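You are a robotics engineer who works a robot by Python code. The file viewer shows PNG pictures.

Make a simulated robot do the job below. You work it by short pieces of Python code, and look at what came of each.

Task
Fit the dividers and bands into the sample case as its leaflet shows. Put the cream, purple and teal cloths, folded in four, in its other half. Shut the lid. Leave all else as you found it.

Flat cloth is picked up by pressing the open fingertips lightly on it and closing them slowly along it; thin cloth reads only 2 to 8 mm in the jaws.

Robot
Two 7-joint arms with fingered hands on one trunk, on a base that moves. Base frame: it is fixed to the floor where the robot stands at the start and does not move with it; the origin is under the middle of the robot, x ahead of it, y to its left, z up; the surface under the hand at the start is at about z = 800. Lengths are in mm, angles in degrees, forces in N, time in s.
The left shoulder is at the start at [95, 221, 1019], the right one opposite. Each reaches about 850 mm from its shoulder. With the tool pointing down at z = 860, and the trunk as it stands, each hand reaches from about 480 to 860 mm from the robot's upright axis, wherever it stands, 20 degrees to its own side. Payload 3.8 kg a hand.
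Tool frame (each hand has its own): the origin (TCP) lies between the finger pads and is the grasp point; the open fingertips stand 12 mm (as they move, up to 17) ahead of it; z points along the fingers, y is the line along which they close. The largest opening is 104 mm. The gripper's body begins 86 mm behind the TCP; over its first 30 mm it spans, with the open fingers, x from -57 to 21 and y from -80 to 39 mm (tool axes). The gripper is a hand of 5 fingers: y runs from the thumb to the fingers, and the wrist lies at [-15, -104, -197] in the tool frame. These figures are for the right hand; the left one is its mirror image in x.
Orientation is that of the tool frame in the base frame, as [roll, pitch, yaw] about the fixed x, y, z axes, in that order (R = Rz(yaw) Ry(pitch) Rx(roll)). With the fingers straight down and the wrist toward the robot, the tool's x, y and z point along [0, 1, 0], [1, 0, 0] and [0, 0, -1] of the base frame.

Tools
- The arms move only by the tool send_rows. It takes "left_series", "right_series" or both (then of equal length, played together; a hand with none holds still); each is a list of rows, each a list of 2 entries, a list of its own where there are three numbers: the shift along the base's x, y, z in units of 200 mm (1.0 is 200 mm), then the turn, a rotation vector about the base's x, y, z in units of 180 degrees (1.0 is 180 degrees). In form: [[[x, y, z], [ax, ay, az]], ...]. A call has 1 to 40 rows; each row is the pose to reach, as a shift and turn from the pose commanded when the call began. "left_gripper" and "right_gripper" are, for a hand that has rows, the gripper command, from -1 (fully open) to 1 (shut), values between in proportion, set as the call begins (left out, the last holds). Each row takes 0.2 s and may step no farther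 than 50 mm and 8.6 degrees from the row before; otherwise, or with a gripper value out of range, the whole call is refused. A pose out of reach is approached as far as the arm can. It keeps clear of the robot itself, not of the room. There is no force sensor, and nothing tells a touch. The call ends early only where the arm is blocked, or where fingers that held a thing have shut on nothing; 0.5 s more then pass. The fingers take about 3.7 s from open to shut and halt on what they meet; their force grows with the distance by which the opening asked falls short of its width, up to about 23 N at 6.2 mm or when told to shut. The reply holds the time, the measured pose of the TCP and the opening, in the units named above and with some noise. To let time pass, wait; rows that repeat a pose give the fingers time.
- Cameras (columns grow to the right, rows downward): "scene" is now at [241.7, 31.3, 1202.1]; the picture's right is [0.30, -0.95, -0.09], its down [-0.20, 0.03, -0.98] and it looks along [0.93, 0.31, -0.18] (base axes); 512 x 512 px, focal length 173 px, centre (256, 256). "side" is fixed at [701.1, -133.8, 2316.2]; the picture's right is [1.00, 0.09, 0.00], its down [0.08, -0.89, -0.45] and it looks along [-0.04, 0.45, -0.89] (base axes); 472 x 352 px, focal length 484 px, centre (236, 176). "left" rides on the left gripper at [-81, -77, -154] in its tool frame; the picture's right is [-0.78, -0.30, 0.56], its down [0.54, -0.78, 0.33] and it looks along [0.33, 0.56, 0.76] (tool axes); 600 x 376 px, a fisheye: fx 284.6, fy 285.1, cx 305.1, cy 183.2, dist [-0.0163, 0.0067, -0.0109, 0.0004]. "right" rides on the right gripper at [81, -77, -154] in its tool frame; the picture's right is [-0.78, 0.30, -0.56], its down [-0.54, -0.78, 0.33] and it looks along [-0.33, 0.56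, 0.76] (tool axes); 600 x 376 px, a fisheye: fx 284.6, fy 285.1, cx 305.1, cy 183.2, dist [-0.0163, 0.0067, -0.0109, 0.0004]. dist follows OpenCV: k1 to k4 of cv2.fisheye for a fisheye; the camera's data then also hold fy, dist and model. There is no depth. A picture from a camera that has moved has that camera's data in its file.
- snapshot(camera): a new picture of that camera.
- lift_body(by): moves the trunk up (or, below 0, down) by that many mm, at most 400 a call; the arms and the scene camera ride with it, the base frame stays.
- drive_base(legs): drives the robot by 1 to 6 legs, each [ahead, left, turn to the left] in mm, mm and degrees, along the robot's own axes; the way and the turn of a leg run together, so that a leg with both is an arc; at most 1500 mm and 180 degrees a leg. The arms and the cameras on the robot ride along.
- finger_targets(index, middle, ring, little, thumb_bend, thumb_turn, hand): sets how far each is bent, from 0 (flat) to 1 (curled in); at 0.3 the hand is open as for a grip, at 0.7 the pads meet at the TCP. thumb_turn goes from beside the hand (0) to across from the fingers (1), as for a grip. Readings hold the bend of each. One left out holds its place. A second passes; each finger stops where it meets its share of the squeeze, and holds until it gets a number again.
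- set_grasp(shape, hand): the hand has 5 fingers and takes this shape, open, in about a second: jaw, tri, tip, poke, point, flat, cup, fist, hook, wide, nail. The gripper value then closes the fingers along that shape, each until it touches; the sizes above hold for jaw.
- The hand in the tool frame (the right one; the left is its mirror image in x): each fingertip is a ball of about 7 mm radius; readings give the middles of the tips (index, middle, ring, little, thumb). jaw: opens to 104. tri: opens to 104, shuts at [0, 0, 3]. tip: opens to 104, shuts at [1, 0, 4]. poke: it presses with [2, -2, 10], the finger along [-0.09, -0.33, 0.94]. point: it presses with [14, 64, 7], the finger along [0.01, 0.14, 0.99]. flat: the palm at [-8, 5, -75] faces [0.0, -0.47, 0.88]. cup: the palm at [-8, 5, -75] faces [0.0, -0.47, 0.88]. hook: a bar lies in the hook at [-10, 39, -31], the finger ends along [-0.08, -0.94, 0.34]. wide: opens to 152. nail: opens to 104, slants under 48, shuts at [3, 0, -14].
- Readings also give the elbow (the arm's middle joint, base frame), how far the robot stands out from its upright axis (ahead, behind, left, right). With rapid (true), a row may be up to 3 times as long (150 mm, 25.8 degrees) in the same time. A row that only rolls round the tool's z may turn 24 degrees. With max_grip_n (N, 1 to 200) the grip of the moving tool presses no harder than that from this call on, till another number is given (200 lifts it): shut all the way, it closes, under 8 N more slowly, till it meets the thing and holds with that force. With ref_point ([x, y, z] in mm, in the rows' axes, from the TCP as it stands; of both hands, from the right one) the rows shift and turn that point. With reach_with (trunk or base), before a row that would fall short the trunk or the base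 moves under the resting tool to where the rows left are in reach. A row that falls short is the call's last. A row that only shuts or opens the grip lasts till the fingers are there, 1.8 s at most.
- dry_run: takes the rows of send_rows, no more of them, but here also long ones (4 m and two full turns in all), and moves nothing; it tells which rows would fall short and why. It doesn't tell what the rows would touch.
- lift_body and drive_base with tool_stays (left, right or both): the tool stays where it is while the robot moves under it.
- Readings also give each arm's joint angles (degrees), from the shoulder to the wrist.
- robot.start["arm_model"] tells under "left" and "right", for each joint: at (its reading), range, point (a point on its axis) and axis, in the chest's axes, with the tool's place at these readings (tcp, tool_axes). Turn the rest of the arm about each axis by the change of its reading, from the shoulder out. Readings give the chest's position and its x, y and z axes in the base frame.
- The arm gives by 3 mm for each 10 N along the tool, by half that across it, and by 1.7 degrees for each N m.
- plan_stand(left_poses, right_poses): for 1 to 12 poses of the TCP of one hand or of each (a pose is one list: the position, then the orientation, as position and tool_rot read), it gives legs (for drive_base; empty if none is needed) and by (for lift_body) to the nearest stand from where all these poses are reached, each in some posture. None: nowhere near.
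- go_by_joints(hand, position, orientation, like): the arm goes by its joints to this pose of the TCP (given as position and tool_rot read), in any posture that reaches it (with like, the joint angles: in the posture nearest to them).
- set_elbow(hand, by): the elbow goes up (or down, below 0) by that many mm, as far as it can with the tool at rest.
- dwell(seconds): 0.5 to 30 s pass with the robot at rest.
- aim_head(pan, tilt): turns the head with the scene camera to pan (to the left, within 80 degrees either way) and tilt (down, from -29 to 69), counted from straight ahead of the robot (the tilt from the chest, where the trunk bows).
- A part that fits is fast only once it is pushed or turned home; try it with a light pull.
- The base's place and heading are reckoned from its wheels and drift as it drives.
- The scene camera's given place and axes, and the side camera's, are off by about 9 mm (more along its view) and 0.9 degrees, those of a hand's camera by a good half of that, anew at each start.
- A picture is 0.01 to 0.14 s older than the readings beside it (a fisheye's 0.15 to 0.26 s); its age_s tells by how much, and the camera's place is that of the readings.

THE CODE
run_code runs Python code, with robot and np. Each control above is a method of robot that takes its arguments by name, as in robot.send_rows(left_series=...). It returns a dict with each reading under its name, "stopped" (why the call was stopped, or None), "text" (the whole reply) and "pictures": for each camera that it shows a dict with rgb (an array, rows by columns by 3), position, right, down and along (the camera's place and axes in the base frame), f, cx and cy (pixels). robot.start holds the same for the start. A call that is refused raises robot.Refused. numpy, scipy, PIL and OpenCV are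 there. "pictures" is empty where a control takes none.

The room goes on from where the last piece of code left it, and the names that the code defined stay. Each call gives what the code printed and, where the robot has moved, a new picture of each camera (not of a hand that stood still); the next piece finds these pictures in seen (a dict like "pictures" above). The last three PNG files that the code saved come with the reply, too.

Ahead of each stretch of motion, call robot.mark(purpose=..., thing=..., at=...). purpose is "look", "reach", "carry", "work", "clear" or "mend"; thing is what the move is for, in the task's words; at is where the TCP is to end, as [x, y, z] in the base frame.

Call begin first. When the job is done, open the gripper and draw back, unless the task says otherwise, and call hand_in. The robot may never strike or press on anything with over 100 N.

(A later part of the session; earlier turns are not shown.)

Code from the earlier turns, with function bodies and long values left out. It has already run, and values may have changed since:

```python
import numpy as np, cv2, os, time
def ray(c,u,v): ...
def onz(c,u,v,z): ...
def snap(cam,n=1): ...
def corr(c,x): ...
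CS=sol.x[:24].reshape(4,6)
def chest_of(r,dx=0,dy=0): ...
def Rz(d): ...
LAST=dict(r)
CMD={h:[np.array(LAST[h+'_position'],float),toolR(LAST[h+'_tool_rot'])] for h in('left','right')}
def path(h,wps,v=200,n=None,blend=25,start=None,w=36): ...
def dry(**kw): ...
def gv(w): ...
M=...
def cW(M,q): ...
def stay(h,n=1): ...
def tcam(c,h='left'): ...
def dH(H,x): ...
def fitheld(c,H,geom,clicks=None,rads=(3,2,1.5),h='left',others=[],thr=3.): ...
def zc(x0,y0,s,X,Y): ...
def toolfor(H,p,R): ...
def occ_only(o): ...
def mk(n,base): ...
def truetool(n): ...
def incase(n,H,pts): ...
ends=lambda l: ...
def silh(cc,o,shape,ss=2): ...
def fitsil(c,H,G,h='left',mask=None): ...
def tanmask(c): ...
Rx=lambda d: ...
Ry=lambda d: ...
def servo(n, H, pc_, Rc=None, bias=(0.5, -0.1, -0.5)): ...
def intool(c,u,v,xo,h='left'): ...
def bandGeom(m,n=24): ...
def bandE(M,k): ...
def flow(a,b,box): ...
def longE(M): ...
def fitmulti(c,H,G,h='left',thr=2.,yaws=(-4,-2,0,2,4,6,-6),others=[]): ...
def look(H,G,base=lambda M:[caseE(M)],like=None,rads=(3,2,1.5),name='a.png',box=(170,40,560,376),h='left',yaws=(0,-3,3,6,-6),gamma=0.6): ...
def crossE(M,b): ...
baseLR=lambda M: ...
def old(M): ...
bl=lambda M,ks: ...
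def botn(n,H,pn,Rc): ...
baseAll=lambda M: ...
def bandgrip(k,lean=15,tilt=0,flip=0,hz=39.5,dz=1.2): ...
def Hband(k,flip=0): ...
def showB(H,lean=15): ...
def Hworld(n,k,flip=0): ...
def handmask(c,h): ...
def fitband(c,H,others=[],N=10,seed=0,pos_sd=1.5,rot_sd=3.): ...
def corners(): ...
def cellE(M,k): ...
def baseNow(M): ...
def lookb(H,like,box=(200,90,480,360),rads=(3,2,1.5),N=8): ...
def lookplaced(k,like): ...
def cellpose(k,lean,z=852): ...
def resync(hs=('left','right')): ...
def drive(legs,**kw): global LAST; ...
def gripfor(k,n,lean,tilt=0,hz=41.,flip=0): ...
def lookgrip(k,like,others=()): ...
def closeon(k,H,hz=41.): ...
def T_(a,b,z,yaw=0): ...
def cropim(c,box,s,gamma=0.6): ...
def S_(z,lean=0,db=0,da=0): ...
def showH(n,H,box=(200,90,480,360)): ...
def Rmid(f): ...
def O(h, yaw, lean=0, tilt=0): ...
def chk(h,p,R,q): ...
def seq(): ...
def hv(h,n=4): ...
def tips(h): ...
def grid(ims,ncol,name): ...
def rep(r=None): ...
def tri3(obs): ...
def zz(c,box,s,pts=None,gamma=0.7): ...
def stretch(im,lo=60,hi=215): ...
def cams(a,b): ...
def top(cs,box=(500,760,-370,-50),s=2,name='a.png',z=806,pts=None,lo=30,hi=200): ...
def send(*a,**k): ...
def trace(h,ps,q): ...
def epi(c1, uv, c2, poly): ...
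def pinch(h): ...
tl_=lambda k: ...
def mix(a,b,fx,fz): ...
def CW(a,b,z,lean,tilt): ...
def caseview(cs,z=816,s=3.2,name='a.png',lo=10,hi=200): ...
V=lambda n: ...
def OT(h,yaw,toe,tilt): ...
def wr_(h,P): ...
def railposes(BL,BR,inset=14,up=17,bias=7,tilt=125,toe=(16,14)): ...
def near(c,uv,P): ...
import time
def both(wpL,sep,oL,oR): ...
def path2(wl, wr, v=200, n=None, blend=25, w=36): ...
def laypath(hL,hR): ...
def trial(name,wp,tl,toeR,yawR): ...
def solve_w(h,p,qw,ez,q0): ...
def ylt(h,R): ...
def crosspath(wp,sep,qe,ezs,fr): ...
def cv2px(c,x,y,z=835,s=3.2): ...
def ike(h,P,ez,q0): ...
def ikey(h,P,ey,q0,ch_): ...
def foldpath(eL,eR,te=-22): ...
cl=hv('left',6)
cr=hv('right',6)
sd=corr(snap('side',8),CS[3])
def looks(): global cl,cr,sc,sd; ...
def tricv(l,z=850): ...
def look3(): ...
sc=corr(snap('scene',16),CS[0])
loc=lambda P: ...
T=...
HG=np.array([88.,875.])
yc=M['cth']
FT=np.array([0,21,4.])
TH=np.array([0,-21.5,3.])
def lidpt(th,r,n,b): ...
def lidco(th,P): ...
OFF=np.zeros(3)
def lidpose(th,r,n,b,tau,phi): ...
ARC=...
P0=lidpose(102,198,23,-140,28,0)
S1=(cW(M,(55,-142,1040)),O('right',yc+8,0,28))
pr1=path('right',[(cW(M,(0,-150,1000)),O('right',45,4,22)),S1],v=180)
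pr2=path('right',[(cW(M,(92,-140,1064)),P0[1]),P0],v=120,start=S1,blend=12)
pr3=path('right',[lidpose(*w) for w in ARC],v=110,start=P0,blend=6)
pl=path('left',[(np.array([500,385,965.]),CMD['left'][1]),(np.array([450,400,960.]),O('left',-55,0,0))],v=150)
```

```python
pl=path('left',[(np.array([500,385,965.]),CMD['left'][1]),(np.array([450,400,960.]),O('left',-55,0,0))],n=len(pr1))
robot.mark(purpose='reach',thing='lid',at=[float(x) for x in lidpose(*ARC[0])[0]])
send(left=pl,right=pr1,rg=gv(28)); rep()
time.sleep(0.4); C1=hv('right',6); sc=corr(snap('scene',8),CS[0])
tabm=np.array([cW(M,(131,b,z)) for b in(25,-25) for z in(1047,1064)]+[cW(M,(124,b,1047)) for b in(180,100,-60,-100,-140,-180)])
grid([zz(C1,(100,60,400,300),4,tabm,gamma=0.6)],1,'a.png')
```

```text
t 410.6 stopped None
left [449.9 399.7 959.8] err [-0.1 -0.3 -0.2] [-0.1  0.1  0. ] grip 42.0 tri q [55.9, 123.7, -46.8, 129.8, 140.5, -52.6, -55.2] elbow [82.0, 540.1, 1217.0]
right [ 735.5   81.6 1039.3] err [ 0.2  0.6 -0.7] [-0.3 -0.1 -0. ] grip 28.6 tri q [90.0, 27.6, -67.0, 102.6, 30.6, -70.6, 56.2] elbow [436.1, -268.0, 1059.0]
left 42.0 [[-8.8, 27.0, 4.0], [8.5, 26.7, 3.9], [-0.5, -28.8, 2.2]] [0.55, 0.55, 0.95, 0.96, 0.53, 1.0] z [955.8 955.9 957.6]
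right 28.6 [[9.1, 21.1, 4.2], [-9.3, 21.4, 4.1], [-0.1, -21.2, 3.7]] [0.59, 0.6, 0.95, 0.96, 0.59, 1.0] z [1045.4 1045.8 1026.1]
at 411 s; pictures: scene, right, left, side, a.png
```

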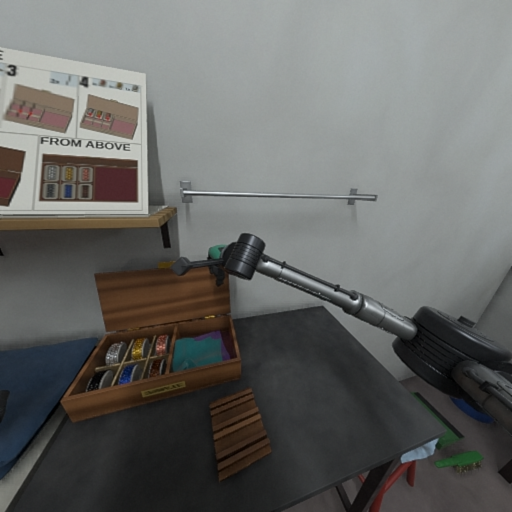

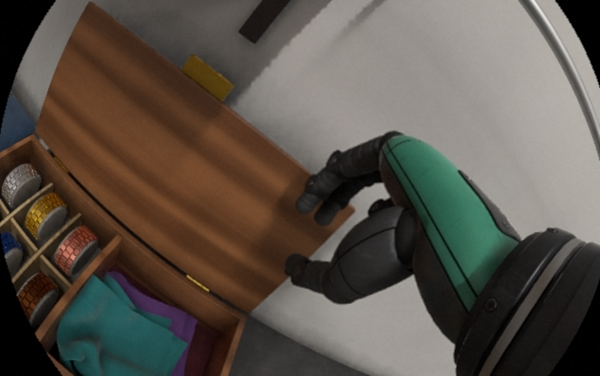

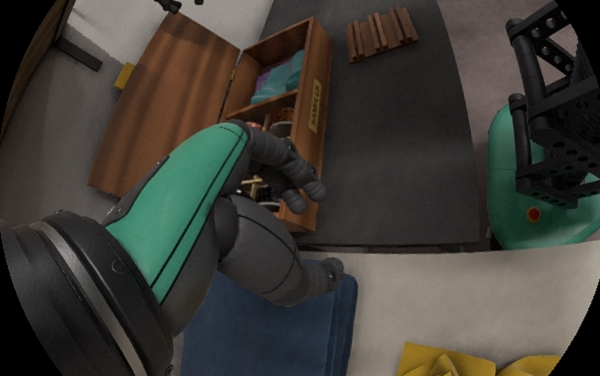

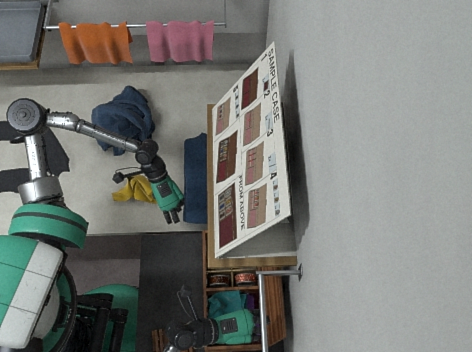

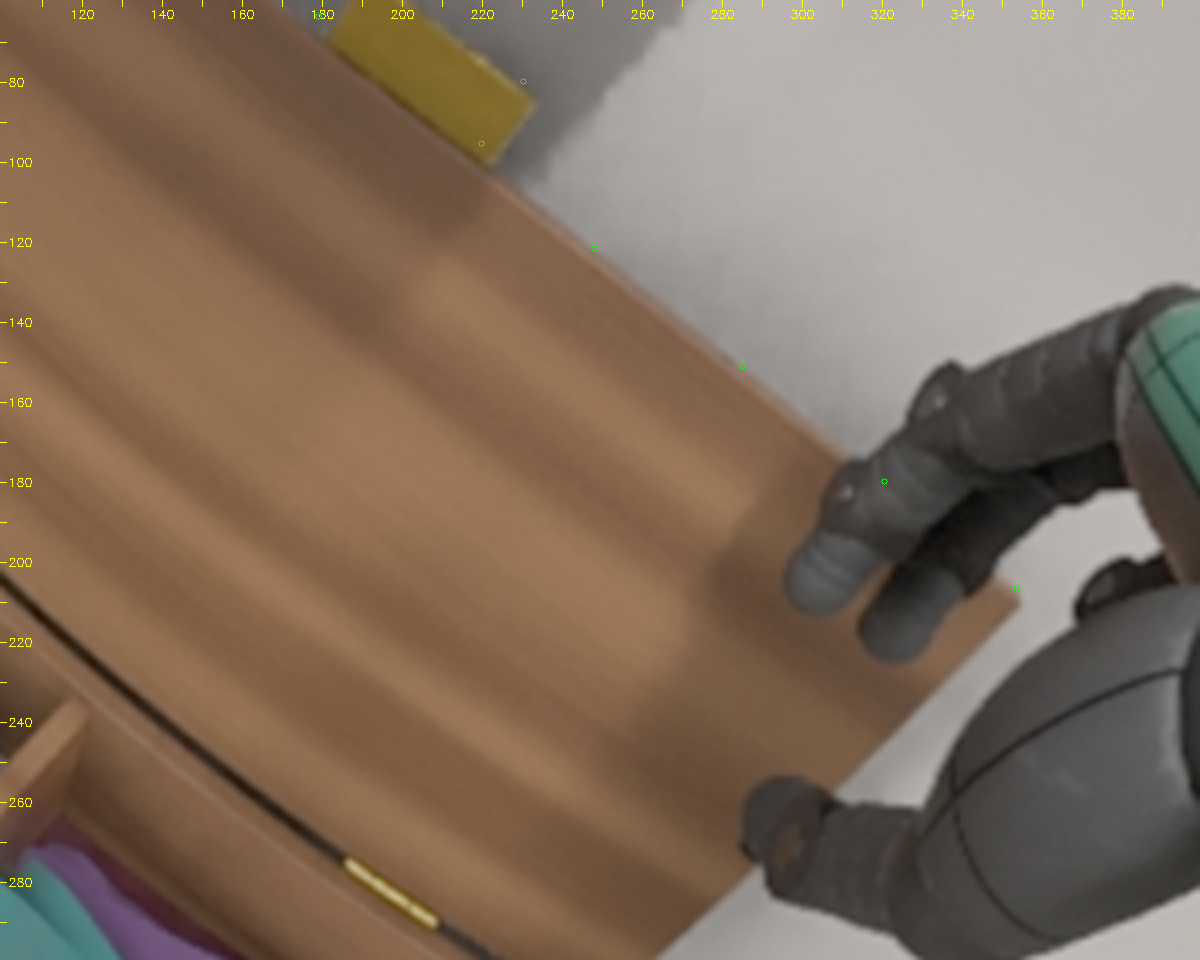

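```python
R0=O('right',yc,0,28); S2=(cW(M,(108,-140,1062)),R0)
pr=path('right',[(cW(M,(82,-141,1060)),O('right',yc+3,0,28)),S2],v=120,blend=10)
send(right=pr)
time.sleep(0.4); C2=hv('right',6)
grid([zz(C1,(170,0,290,115),5.5,gamma=0.6),zz(C2,(130,10,250,125),5.5,gamma=0.6),zz(C1,(320,180,380,240),8,gamma=0.6),zz(C2,(270,170,390,280),5.5,gamma=0.6)],2,'a.png')
```

```text
t 412.2 stopped None
right [ 787.1   90.6 1061.5] err [-0.4  0.6 -0.5] [-0.2  0.2  0.3] grip 28.6 tri q [94.3, 17.6, -66.9, 86.5, 27.9, -72.7, 56.4] elbow [454.2, -218.9, 1077.9]
at 412 s; pictures: scene, right, side, a.png
```

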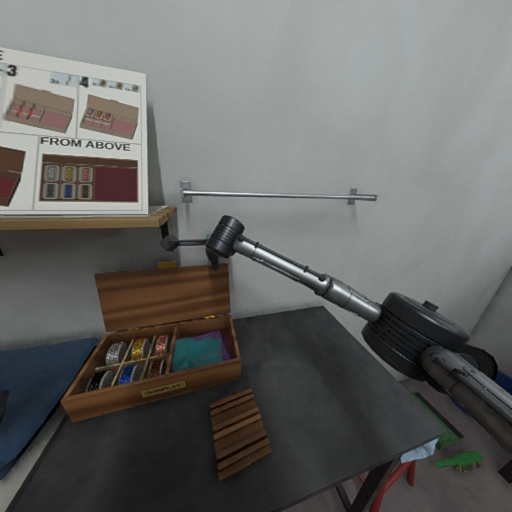

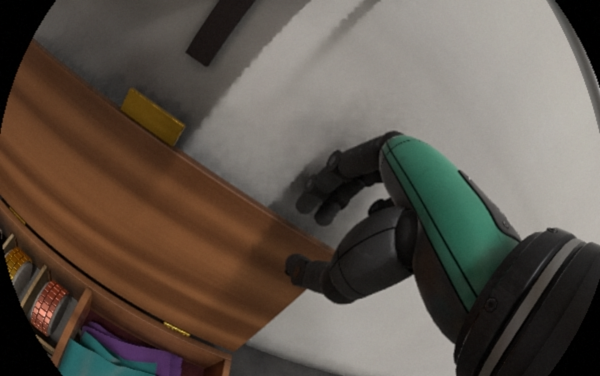

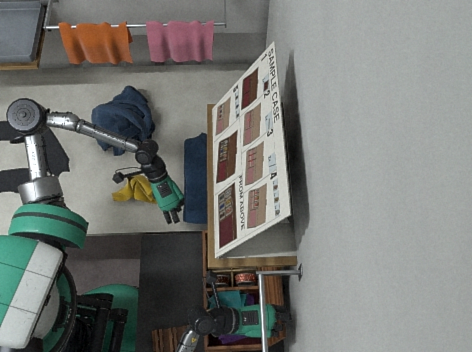

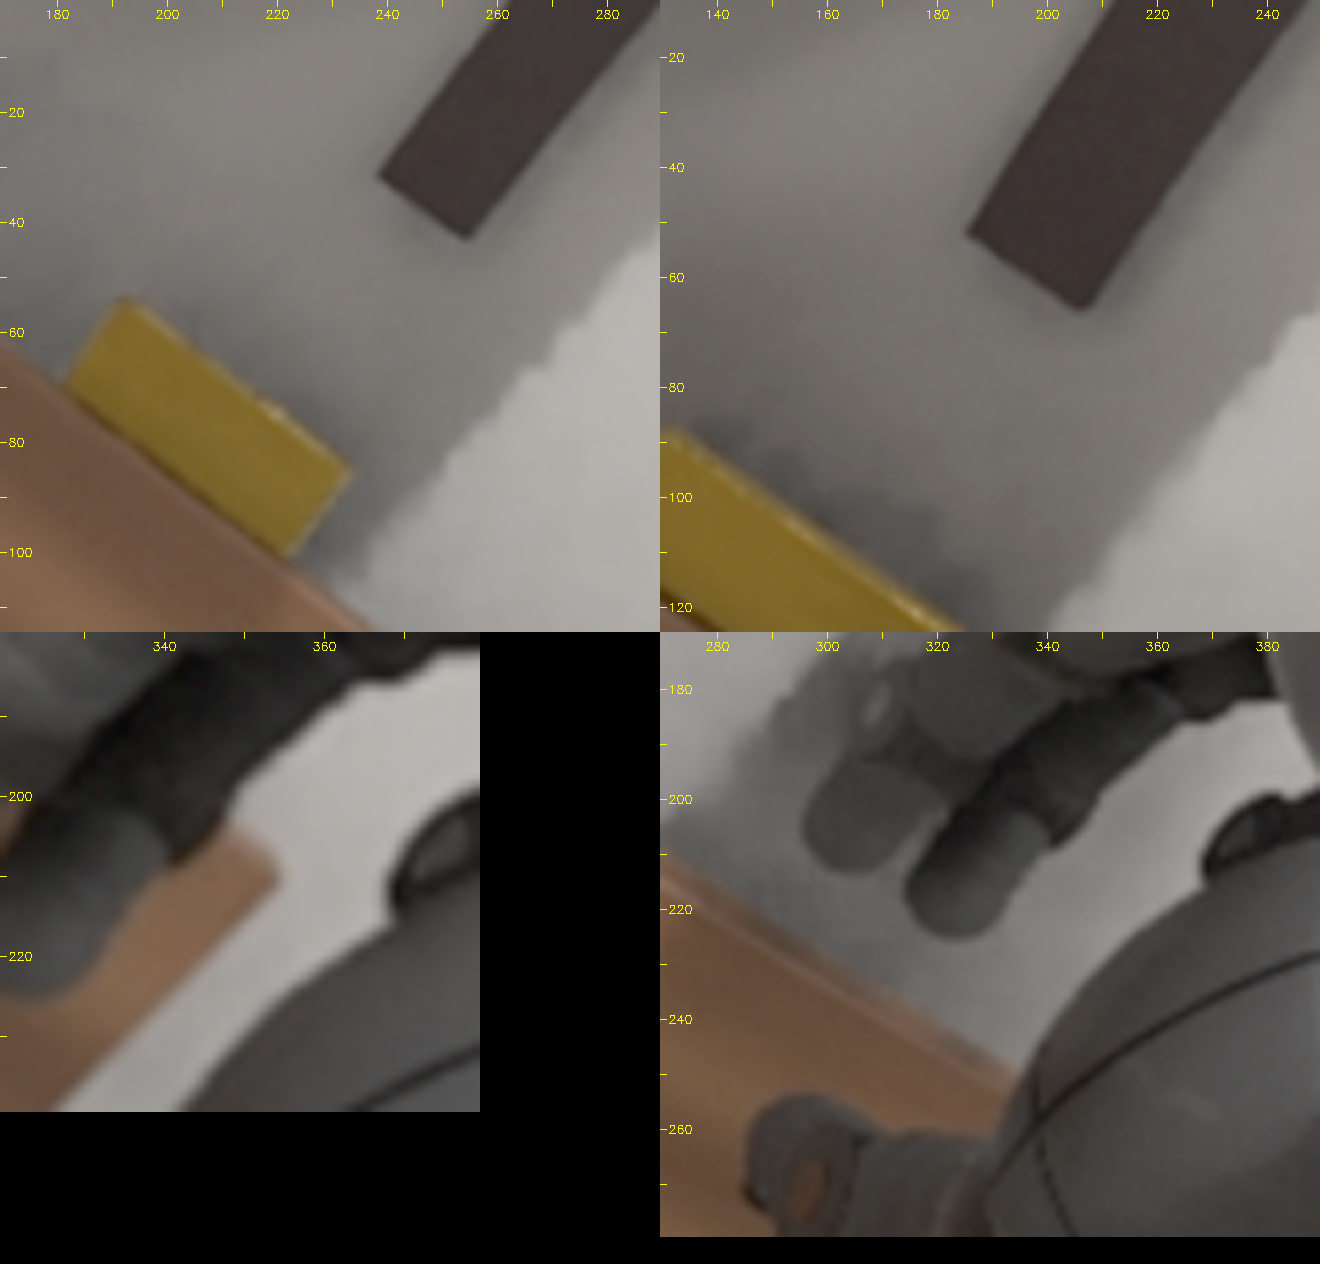

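```python
grid([zz(C2,(110,78,200,158),8,gamma=0.6)],1,'a.png')
for k,o in {'brL':[(C1,238.3,31.3),(C2,185.3,52)],'brR':[(C1,254.7,43.3),(C2,206.5,66.5)]}.items():
    P,e=tri3(o); print(k,loc(P),e)
print(loc(C1['position']),loc(C2['position']))
```

```text
brL [ 157.8    2.5 1096.9] [0.7, 0.8]
brR [ 157.   -17.5 1097.2] [0.6, 0.7]
[ -98.3  -78.8 1139.6] [ -35.6  -56.6 1162.4]
at 412 s; pictures: a.png
```

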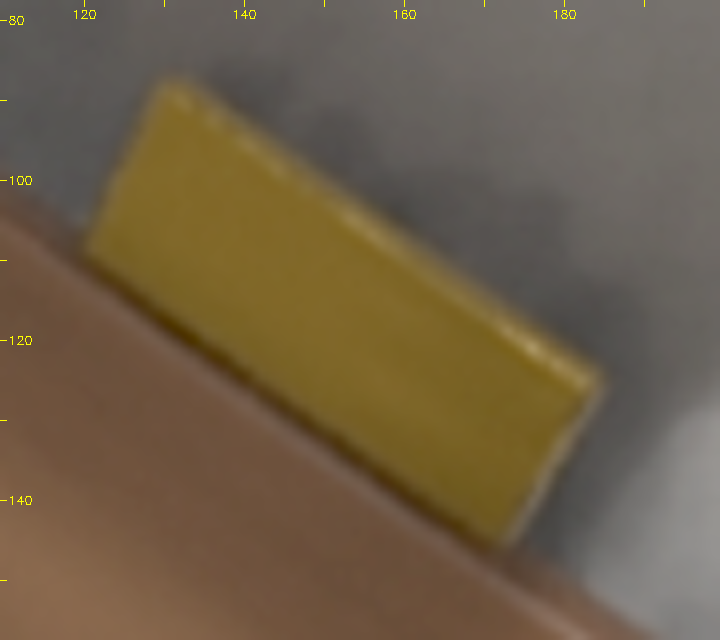

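```python
for k,o in {'tl':[(C1,191.5,54),(C2,130,88)],'tr':[(C1,232.7,86.3),(C2,183.5,126)],'bl':[(C1,181,70),(C2,120,109)],'br':[(C1,221,101.5),(C2,171.3,146.7)]}.items():
    P,e=tri3(o); print(k,loc(P),e)
# the lid's inner and outer top edge at the fingers, for assumed heights
for z in(1042,1044,1046):
    print(z,loc(onz(C1,354.3,211,z)),loc(onz(C2,300,232.5,z)),loc(onz(C2,304,228,z-1.7)))
for nm,uv in(('rim back right (inner)',(238,323)),):
    print(nm,loc(onz(C1,*uv,873)))
hl=np.array([cW(M,(a,b,z)) for a,b,z in[(88,-180,873),(79.75,-171.7,873),(79.75,-12,869),(79.75,171.7,873),(88,180,873)]])
grid([zz(C1,(0,110,280,376),4,hl,gamma=0.6)],1,'a.png')
```

```text
tl [ 138.4   21.8 1058.6] [0.6, 0.7]
tr [ 138.7  -28.9 1058.2] [0.7, 0.8]
bl [ 134.1   20.9 1041.8] [0.5, 0.6]
br [ 131.   -29.6 1043.2] [0.7, 0.8]
1042 [ 128.9 -186.1 1042. ] [ 130.9 -147.  1042. ] [ 141.6 -152.2 1040.3]
1044 [ 124.2 -183.9 1044. ] [ 128.1 -145.5 1044. ] [ 138.7 -150.6 1042.3]
1046 [ 119.6 -181.7 1046. ] [ 125.4 -144.  1046. ] [ 135.8 -149.1 1044.3]
rim back right (inner) [  73.5 -175.9  873. ]
at 412 s; pictures: a.png
```

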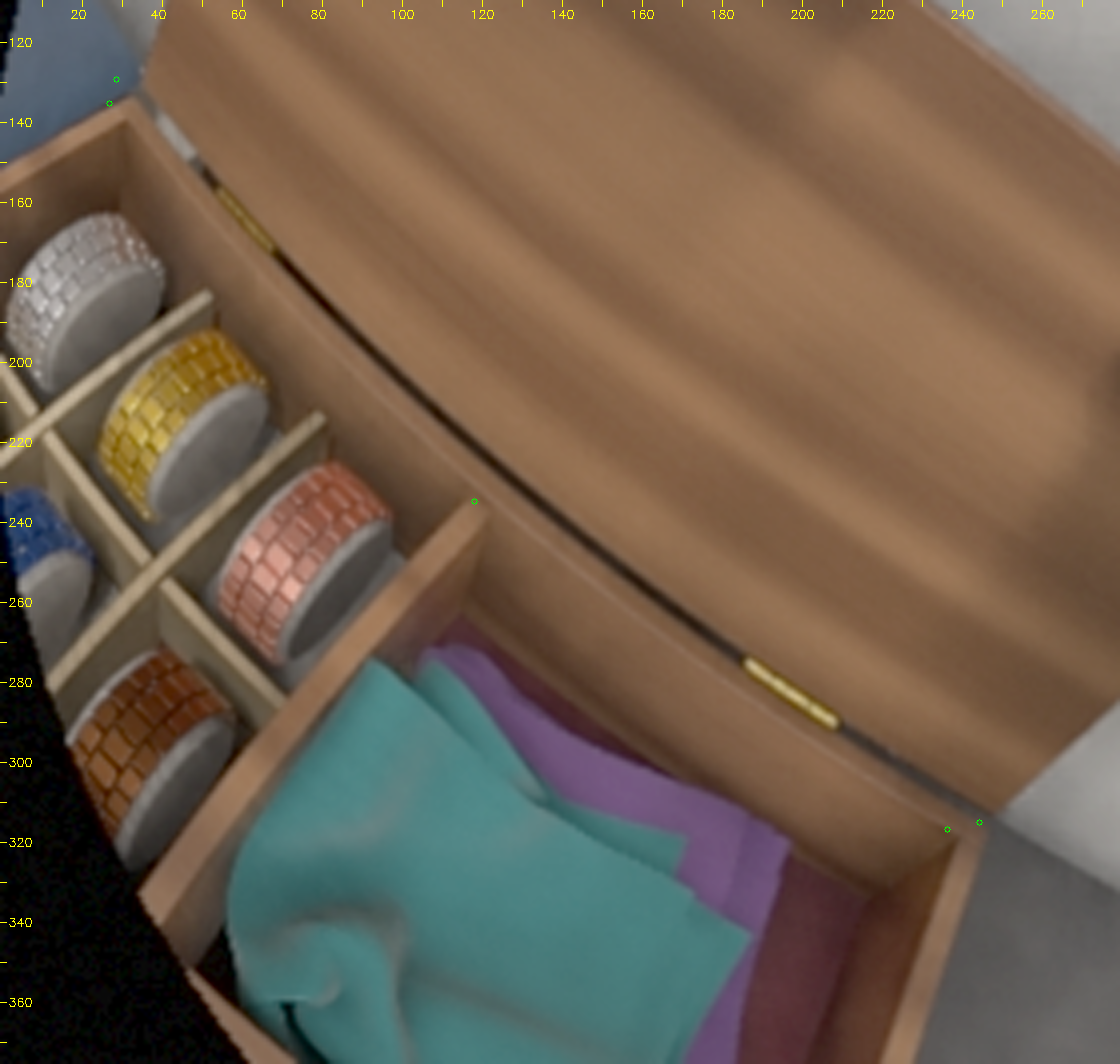

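```python
OFF=np.array([0,-4,-4.])
wr=[(cW(M,(122,-142,1061)),R0),(cW(M,(128.5,-143,1054)),R0),(cW(M,(128.5,-144,1036)),R0),(cW(M,(127,-144,1024)),R0)]
pr=path('right',wr,v=55,blend=4); t=dry(right=pr); assert t.startswith('every'),t
send(right=pr); rep()
time.sleep(0.4); C3=hv('right',6); cl=hv('left',6)
grid([zz(C3,(260,140,400,290),5,gamma=0.6),zz(cl,(130,0,230,60),7,gamma=0.6)],2,'a.png')
```

```text
t 414.0 stopped None
right [ 800.2   91.  1031.4] err [-6.7  2.4  7.4] [-0.1 -1.5 -0.1] grip 28.5 tri q [91.7, 17.5, -69.5, 84.5, 23.6, -68.0, 59.1] elbow [452.9, -217.9, 1063.1]
left 42.0 [[-8.8, 27.0, 4.0], [8.5, 26.7, 3.9], [-0.5, -28.8, 2.2]] [0.55, 0.55, 0.95, 0.96, 0.53, 1.0] z [957.3 957.5 959. ]
right 28.5 [[9.1, 21.1, 4.2], [-9.0, 17.9, 3.9], [0.3, -24.1, 2.4]] [0.59, 0.62, 0.95, 0.96, 0.59, 1.0] z [1038.1 1036.9 1017.4]
at 414 s; pictures: scene, right, side, a.png
```

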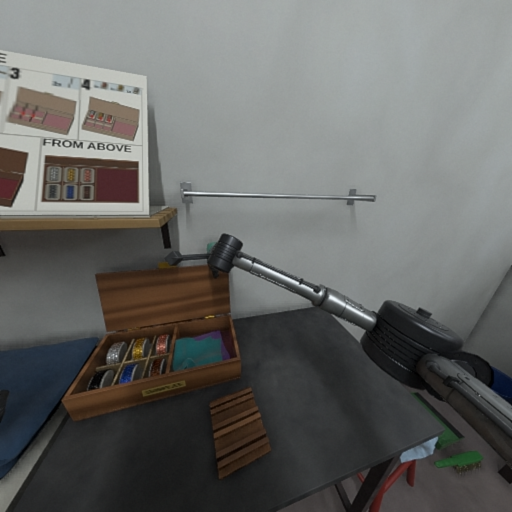

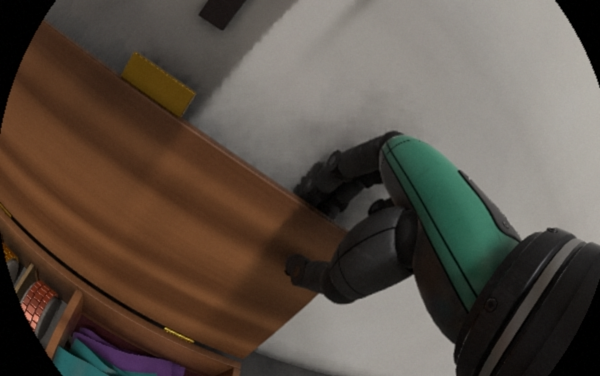

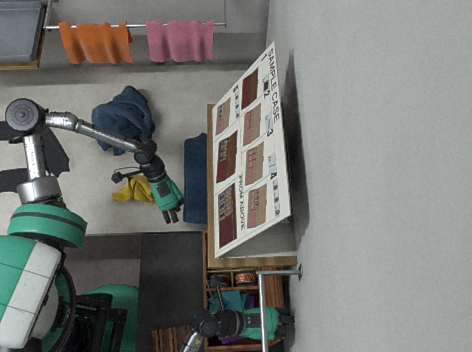

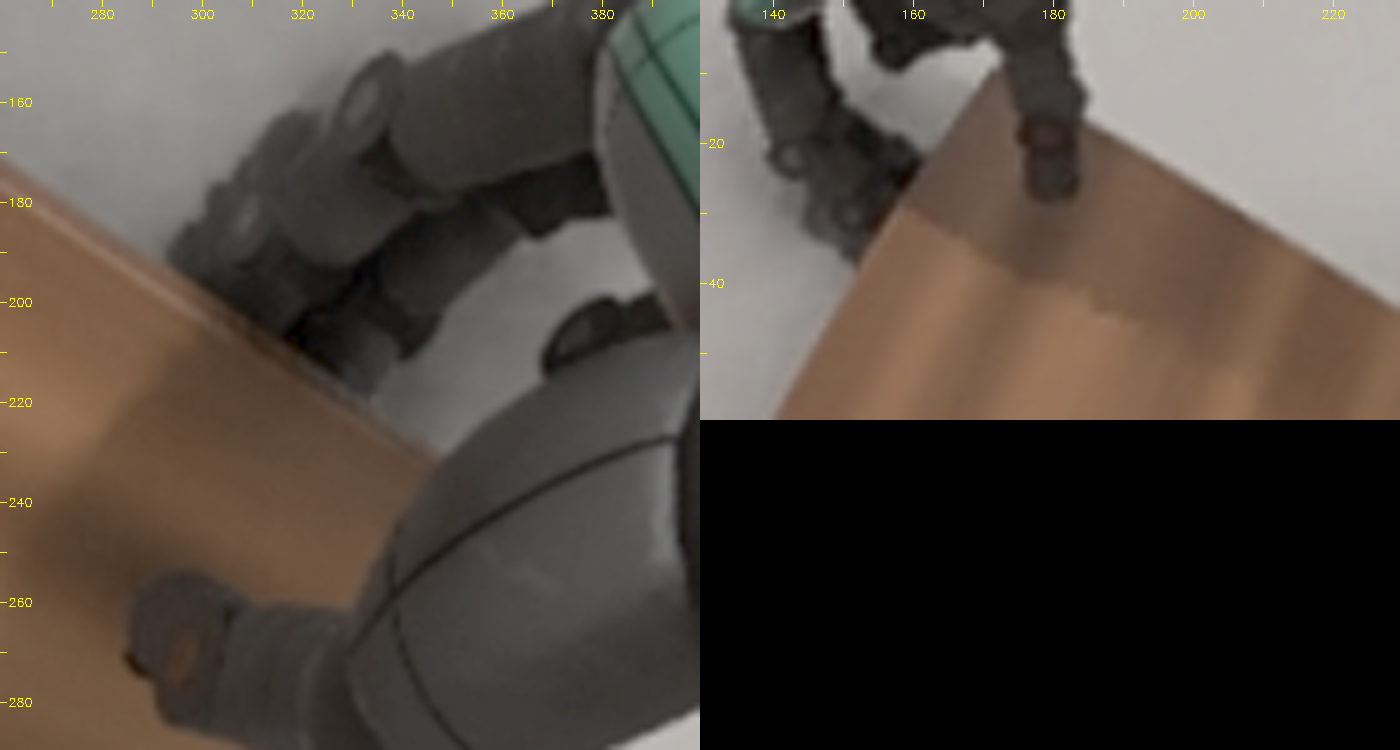

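```python
OFF=np.array([-4,-3,-2.5])
ARC=[(97,165,15,-140,28,0),(85,164,15,-134,31,0),(70,163,15,-108,35,4),(55,160,15,-70,40,10),(42,158,15,-32,45,17),(31,158,15,-4,49,23),(20,165,15,2,52,28),(10,170,15,3,54,30),(0,168,15,4,55,30)]
wr=[(cW(M,(117,-143.5,1027)),R0),(cW(M,(112,-143,1025)),R0),lidpose(*ARC[0]),lidpose(90,164.5,15,-138,29.5,0)]
print([loc(w[0]) for w in wr])
robot.mark(purpose='work',thing='lid',at=[float(x) for x in lidpose(*ARC[-1])[0]])
pr=[wr[0]]+path('right',wr[1:],v=50,blend=4,start=wr[0])
send(right=pr); rep()
time.sleep(0.5); cr=hv('right',4); cl=hv('left',4); sc=corr(snap('scene',6),CS[0])
def lidlook(th):
    lp=np.array([cW(M,lidpt(th,r,n,b)) for r,n,b in[(176,0,-180),(176,0,180),(176,8,-180),(176,8,180),(193,5,25),(193,5,-25)]]+[cW(M,(a,b,873)) for a in(-88,) for b in(-180,180)])
    grid([zz(cr,(200,110,400,300),3.5,gamma=0.6),zz(sc,(55,230,255,430),3.5,lp,gamma=0.6),zz(cl,(60,0,360,240),2.6,lp,gamma=0.6)],2,'a.png')
lidlook(90)
```

```text
[array([ 117. , -143.5, 1027. ]), array([ 112., -143., 1025.]), array([  98.6, -143. , 1028.1]), array([  78.8, -141. , 1030.1])]
t 415.8 stopped None
right [ 758.6   86.2 1030. ] err [-0.1  1.1 -0.1] [-0.2  0.1 -0. ] grip 28.8 tri q [90.7, 22.2, -69.6, 96.7, 23.1, -74.6, 62.7] elbow [446.0, -242.0, 1058.0]
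left 42.0 [[-8.8, 27.0, 4.0], [8.5, 26.7, 3.9], [-0.5, -28.8, 2.2]] [0.55, 0.55, 0.95, 0.96, 0.53, 1.0] z [956.1 956.2 957.9]
right 28.8 [[9.1, 21.1, 4.2], [-9.0, 21.2, 3.4], [0.3, -24.1, 2.4]] [0.59, 0.59, 0.95, 0.96, 0.58, 1.0] z [1036.7 1037.5 1016.1]
at 416 s; pictures: scene, right, left, side, a.png
```

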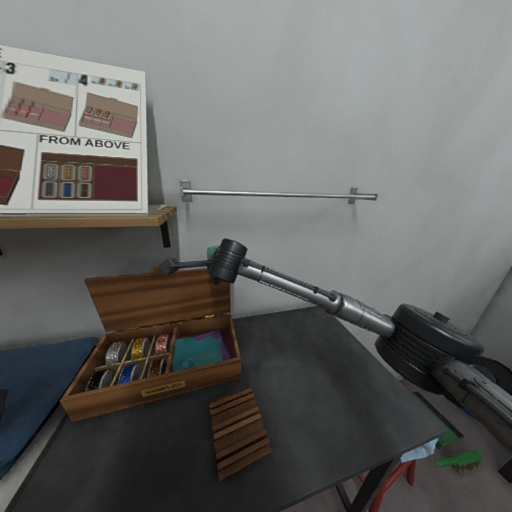

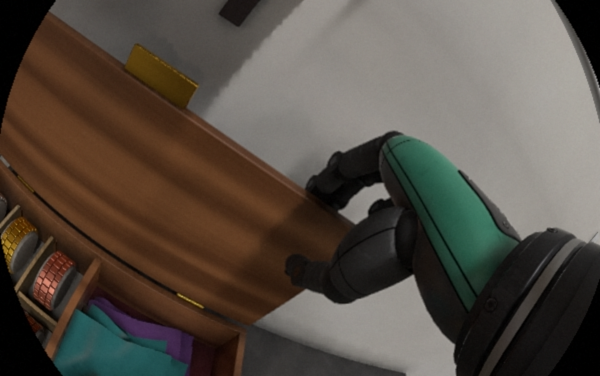

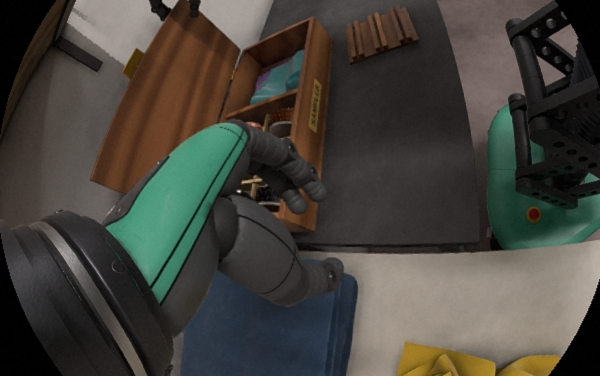

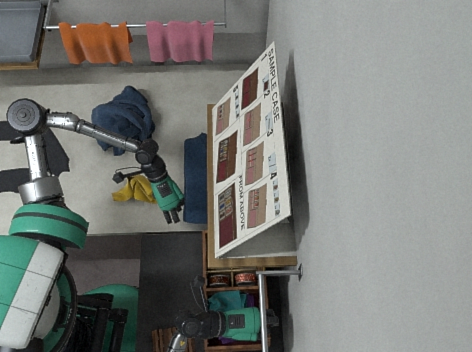

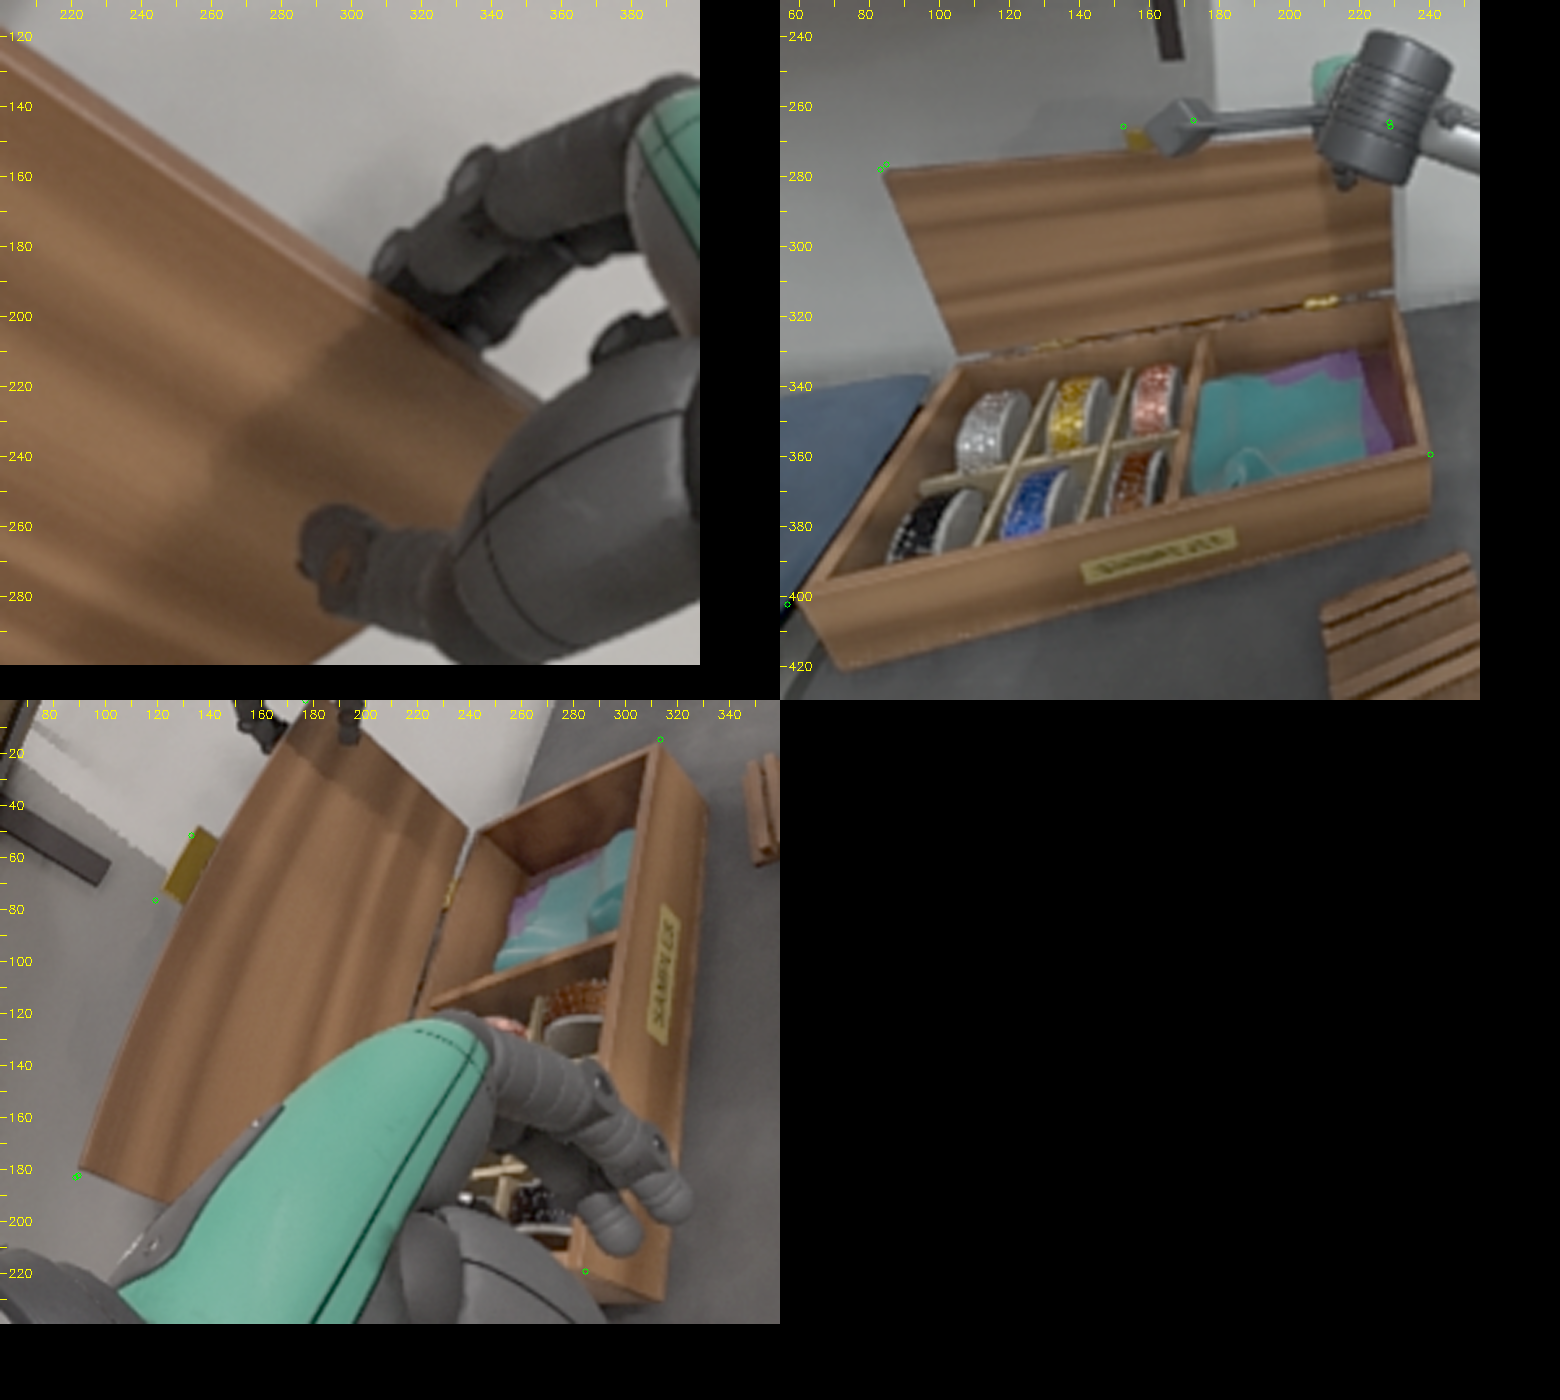

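```python
pr=path('right',[lidpose(*w) for w in ARC[1:6]],v=110,blend=8); t=dry(right=pr+[lidpose(*w) for w in ARC[6:]]); print(len(pr),t[:200]); assert t.startswith('every')
send(right=pr); rep()
time.sleep(0.5); cr=hv('right',4); cl=hv('left',4); sc=corr(snap('scene',6),CS[0])
lidlook(25)
```

```text
12 every row is in reach
right fingertips at the last pose, as now bent (base frame): [[573.0, 212.0, 888.0], [584.0, 198.0, 888.0], [542.0, 145.0, 899.0], [545.0, 132.0, 901.0], [558.0, 189.0, 852.0]]
t 419.2 stopped None
right [605.3 193.7 953.2] err [ 0.3  0.6 -0.3] [-0.3  0.1 -0. ] grip 28.2 tri q [75.4, 25.9, -85.3, 121.5, -15.7, -63.5, 80.9] elbow [417.0, -258.2, 982.3]
left 42.0 [[-8.8, 27.0, 4.0], [8.5, 26.7, 3.9], [-0.5, -28.8, 2.2]] [0.55, 0.55, 0.95, 0.96, 0.53, 1.0] z [955.9 956.  957.7]
right 28.2 [[9.1, 21.1, 4.2], [-9.0, 21.2, 3.4], [-0.1, -22.4, 2.8]] [0.59, 0.59, 0.95, 0.96, 0.59, 1.0] z [966.3 966.9 934.5]
at 419 s; pictures: scene, right, side, a.png
```

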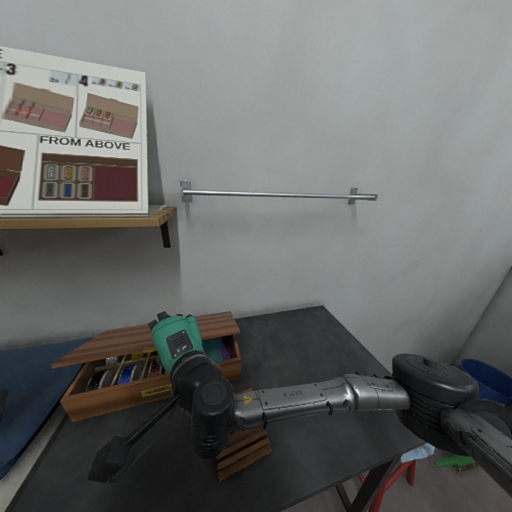

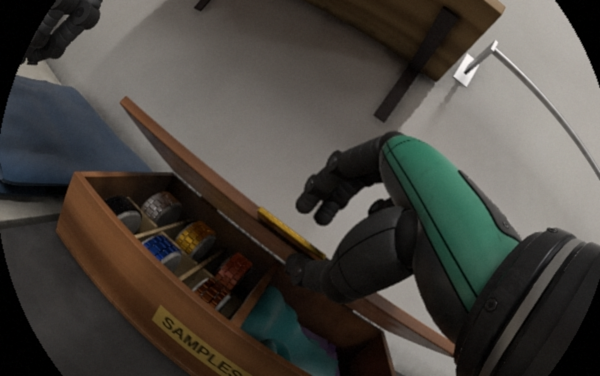

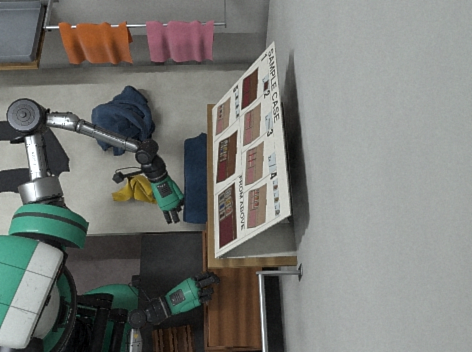

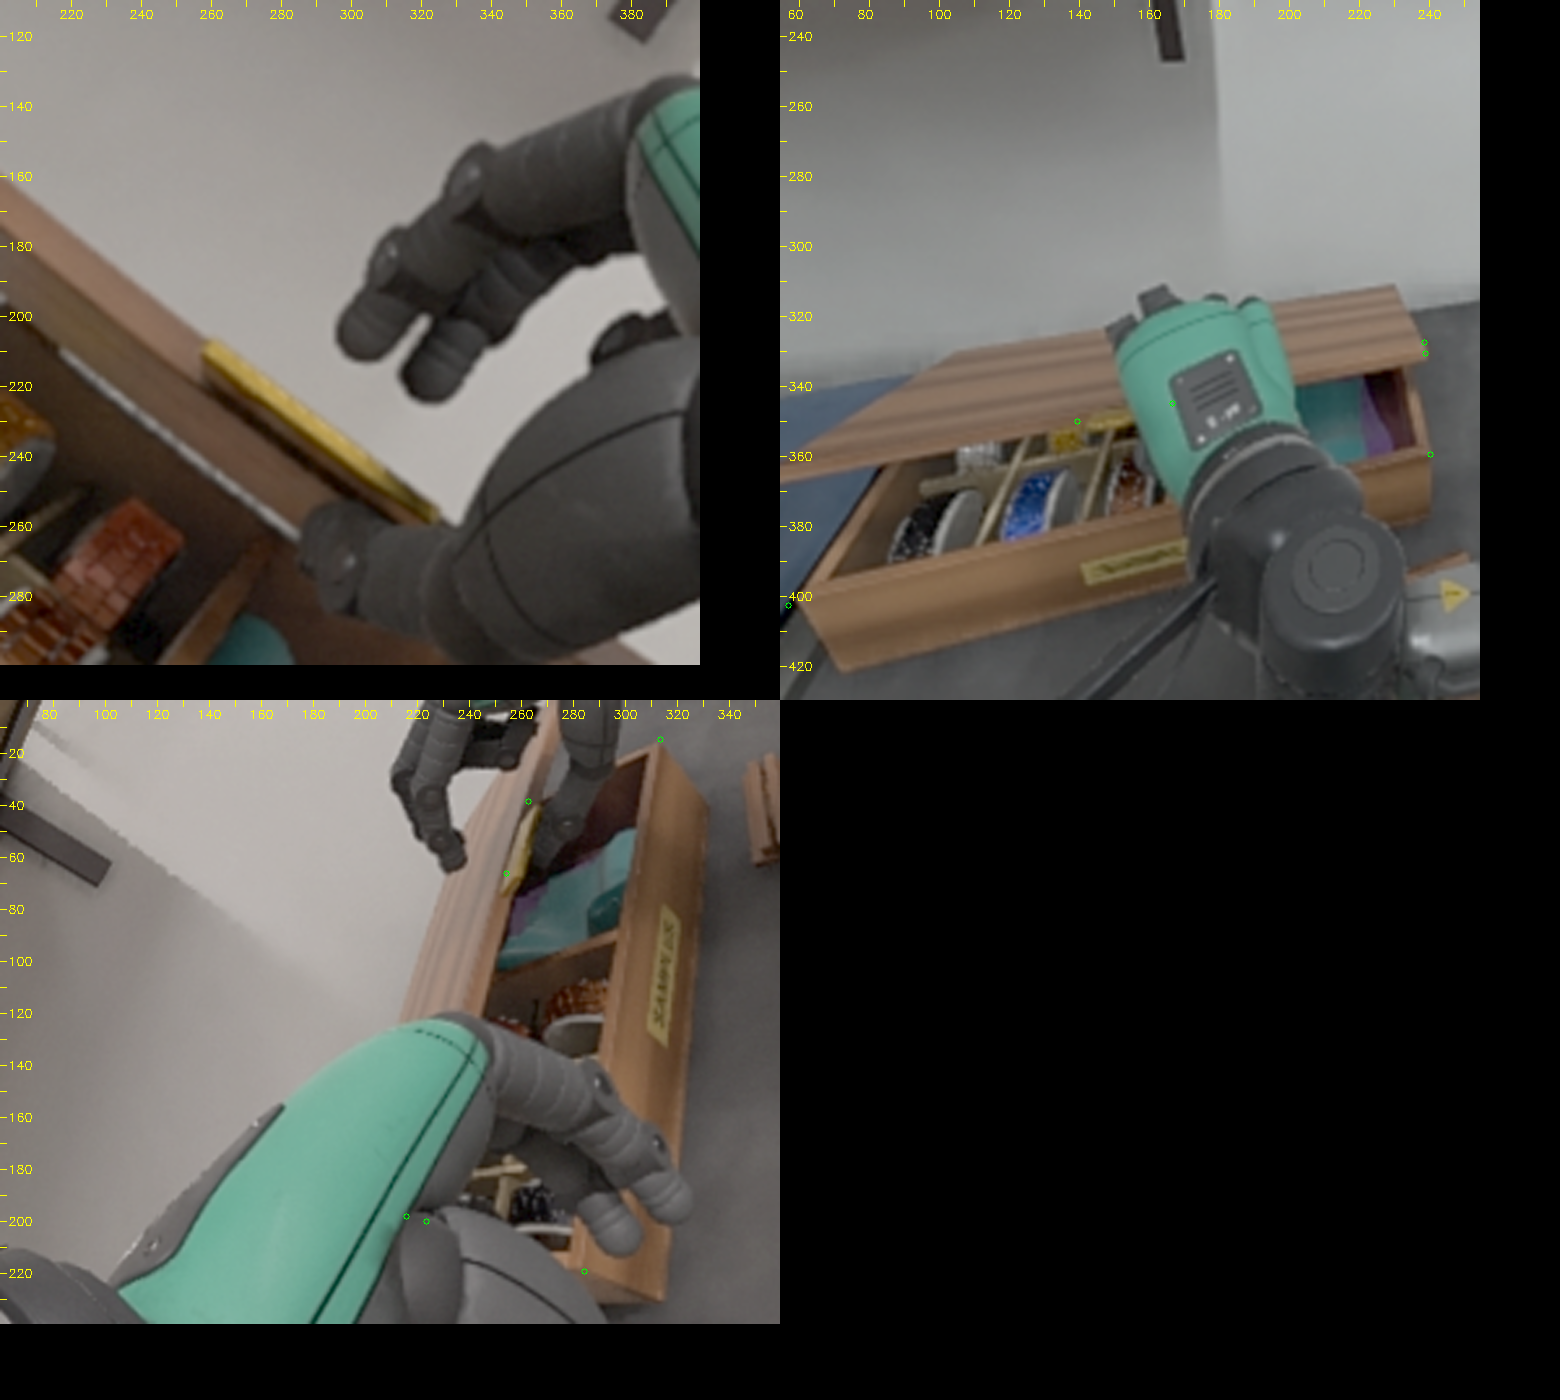

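```python
cr=hv('right',8); cl=hv('left',8)
TP=tips('right')
grid([zz(cr,(240,190,340,290),7,TP[[4]],gamma=0.55),zz(cl,(215,15,305,95),8,TP[[0,1,4]],gamma=0.55)],2,'a.png')
def pnp_line(c,uv1,uv2,W):
    # two points W apart along the case's length, at one height and one depth
    d1,d2=ray(c,*uv1),ray(c,*uv2); bdir=Rz(M['cth'])@[0,1,0]
    s=np.linalg.lstsq(np.c_[d1,-d2],W*bdir,rcond=None)[0]; return loc(c['position']+s[0]*d1),loc(c['position']+s[1]*d2)
print('tab tip',pnp_line(cr,(258.3,209),(324.5,257),50)); print('thumb',loc(TP[4]))
```

```text
tab tip (array([-79.3,  21.6, 951.2]), array([-79. , -28.4, 952.1]))
thumb [-70.4 -18.1 934.5]
at 419 s; pictures: a.png
```

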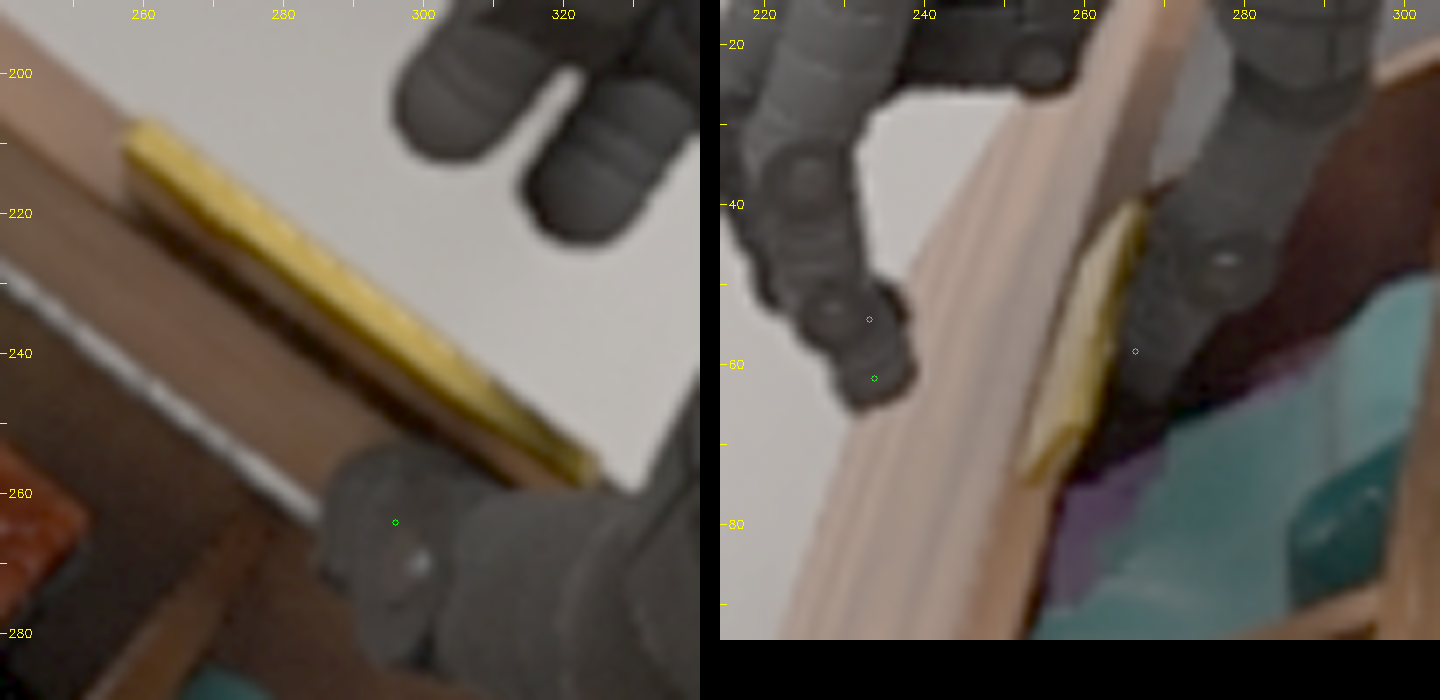

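```python
def onb(c,uv,b):
    d=ray(c,*uv); n_=Rz(M['cth'])@[0,1,0]; s=((cW(M,(0,b,0))-c['position'])@n_)/(d@n_); return loc(c['position']+s*d)
for db in(0,-4,-8):
    print(db,'tabL',onb(cl,(259.3,68),25+db),'tabR',onb(cl,(267.3,40.5),-25+db),'baseL',onb(cl,(253,74.5),25+db),'thumb',onb(cl,(267,61),-14+db),'idx',onb(cl,(233.5,61.5),7+db),'frontR',onb(cl,(312.5,17),-180+db))
print(loc(TP[0]),loc(TP[4]),loc(cl['position']))
fw=np.array([cW(M,(a,b,z)) for a,b,z in[(-88,180,873),(-88,180,804),(-79.75,171.7,873),(-79.75,-12,869),(79.75,171.7,873),(88,180,873)]]+[cW(M,lidpt(24,176,n,180)) for n in(0,8)])
grid([zz(cr,(40,80,300,376),4,fw,gamma=0.55)],1,'a.png')
```

```text
0 tabL [-87.8  25.  955.7] tabR [-87.4 -25.  955.2] baseL [-73.2  25.  950.9] thumb [-71.2 -14.  933. ] idx [-51.6   7.  969.9] frontR [ -83.7 -180.   869.1]
-4 tabL [-84.2  21.  952.9] tabR [-84.5 -29.  952.8] baseL [-69.4  21.  947.9] thumb [-67.9 -18.  930.2] idx [-47.7   3.  967.4] frontR [ -81.8 -184.   866.8]
-8 tabL [-80.6  17.  950. ] tabR [-81.6 -33.  950.5] baseL [-65.6  17.  944.9] thumb [-64.6 -22.  927.4] idx [-43.8  -1.  965. ] frontR [ -79.9 -188.   864.5]
[-46.7   2.1 966.3] [-70.4 -18.1 934.5] [-286.2  247.  1115.3]
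at 419 s; pictures: a.png
```

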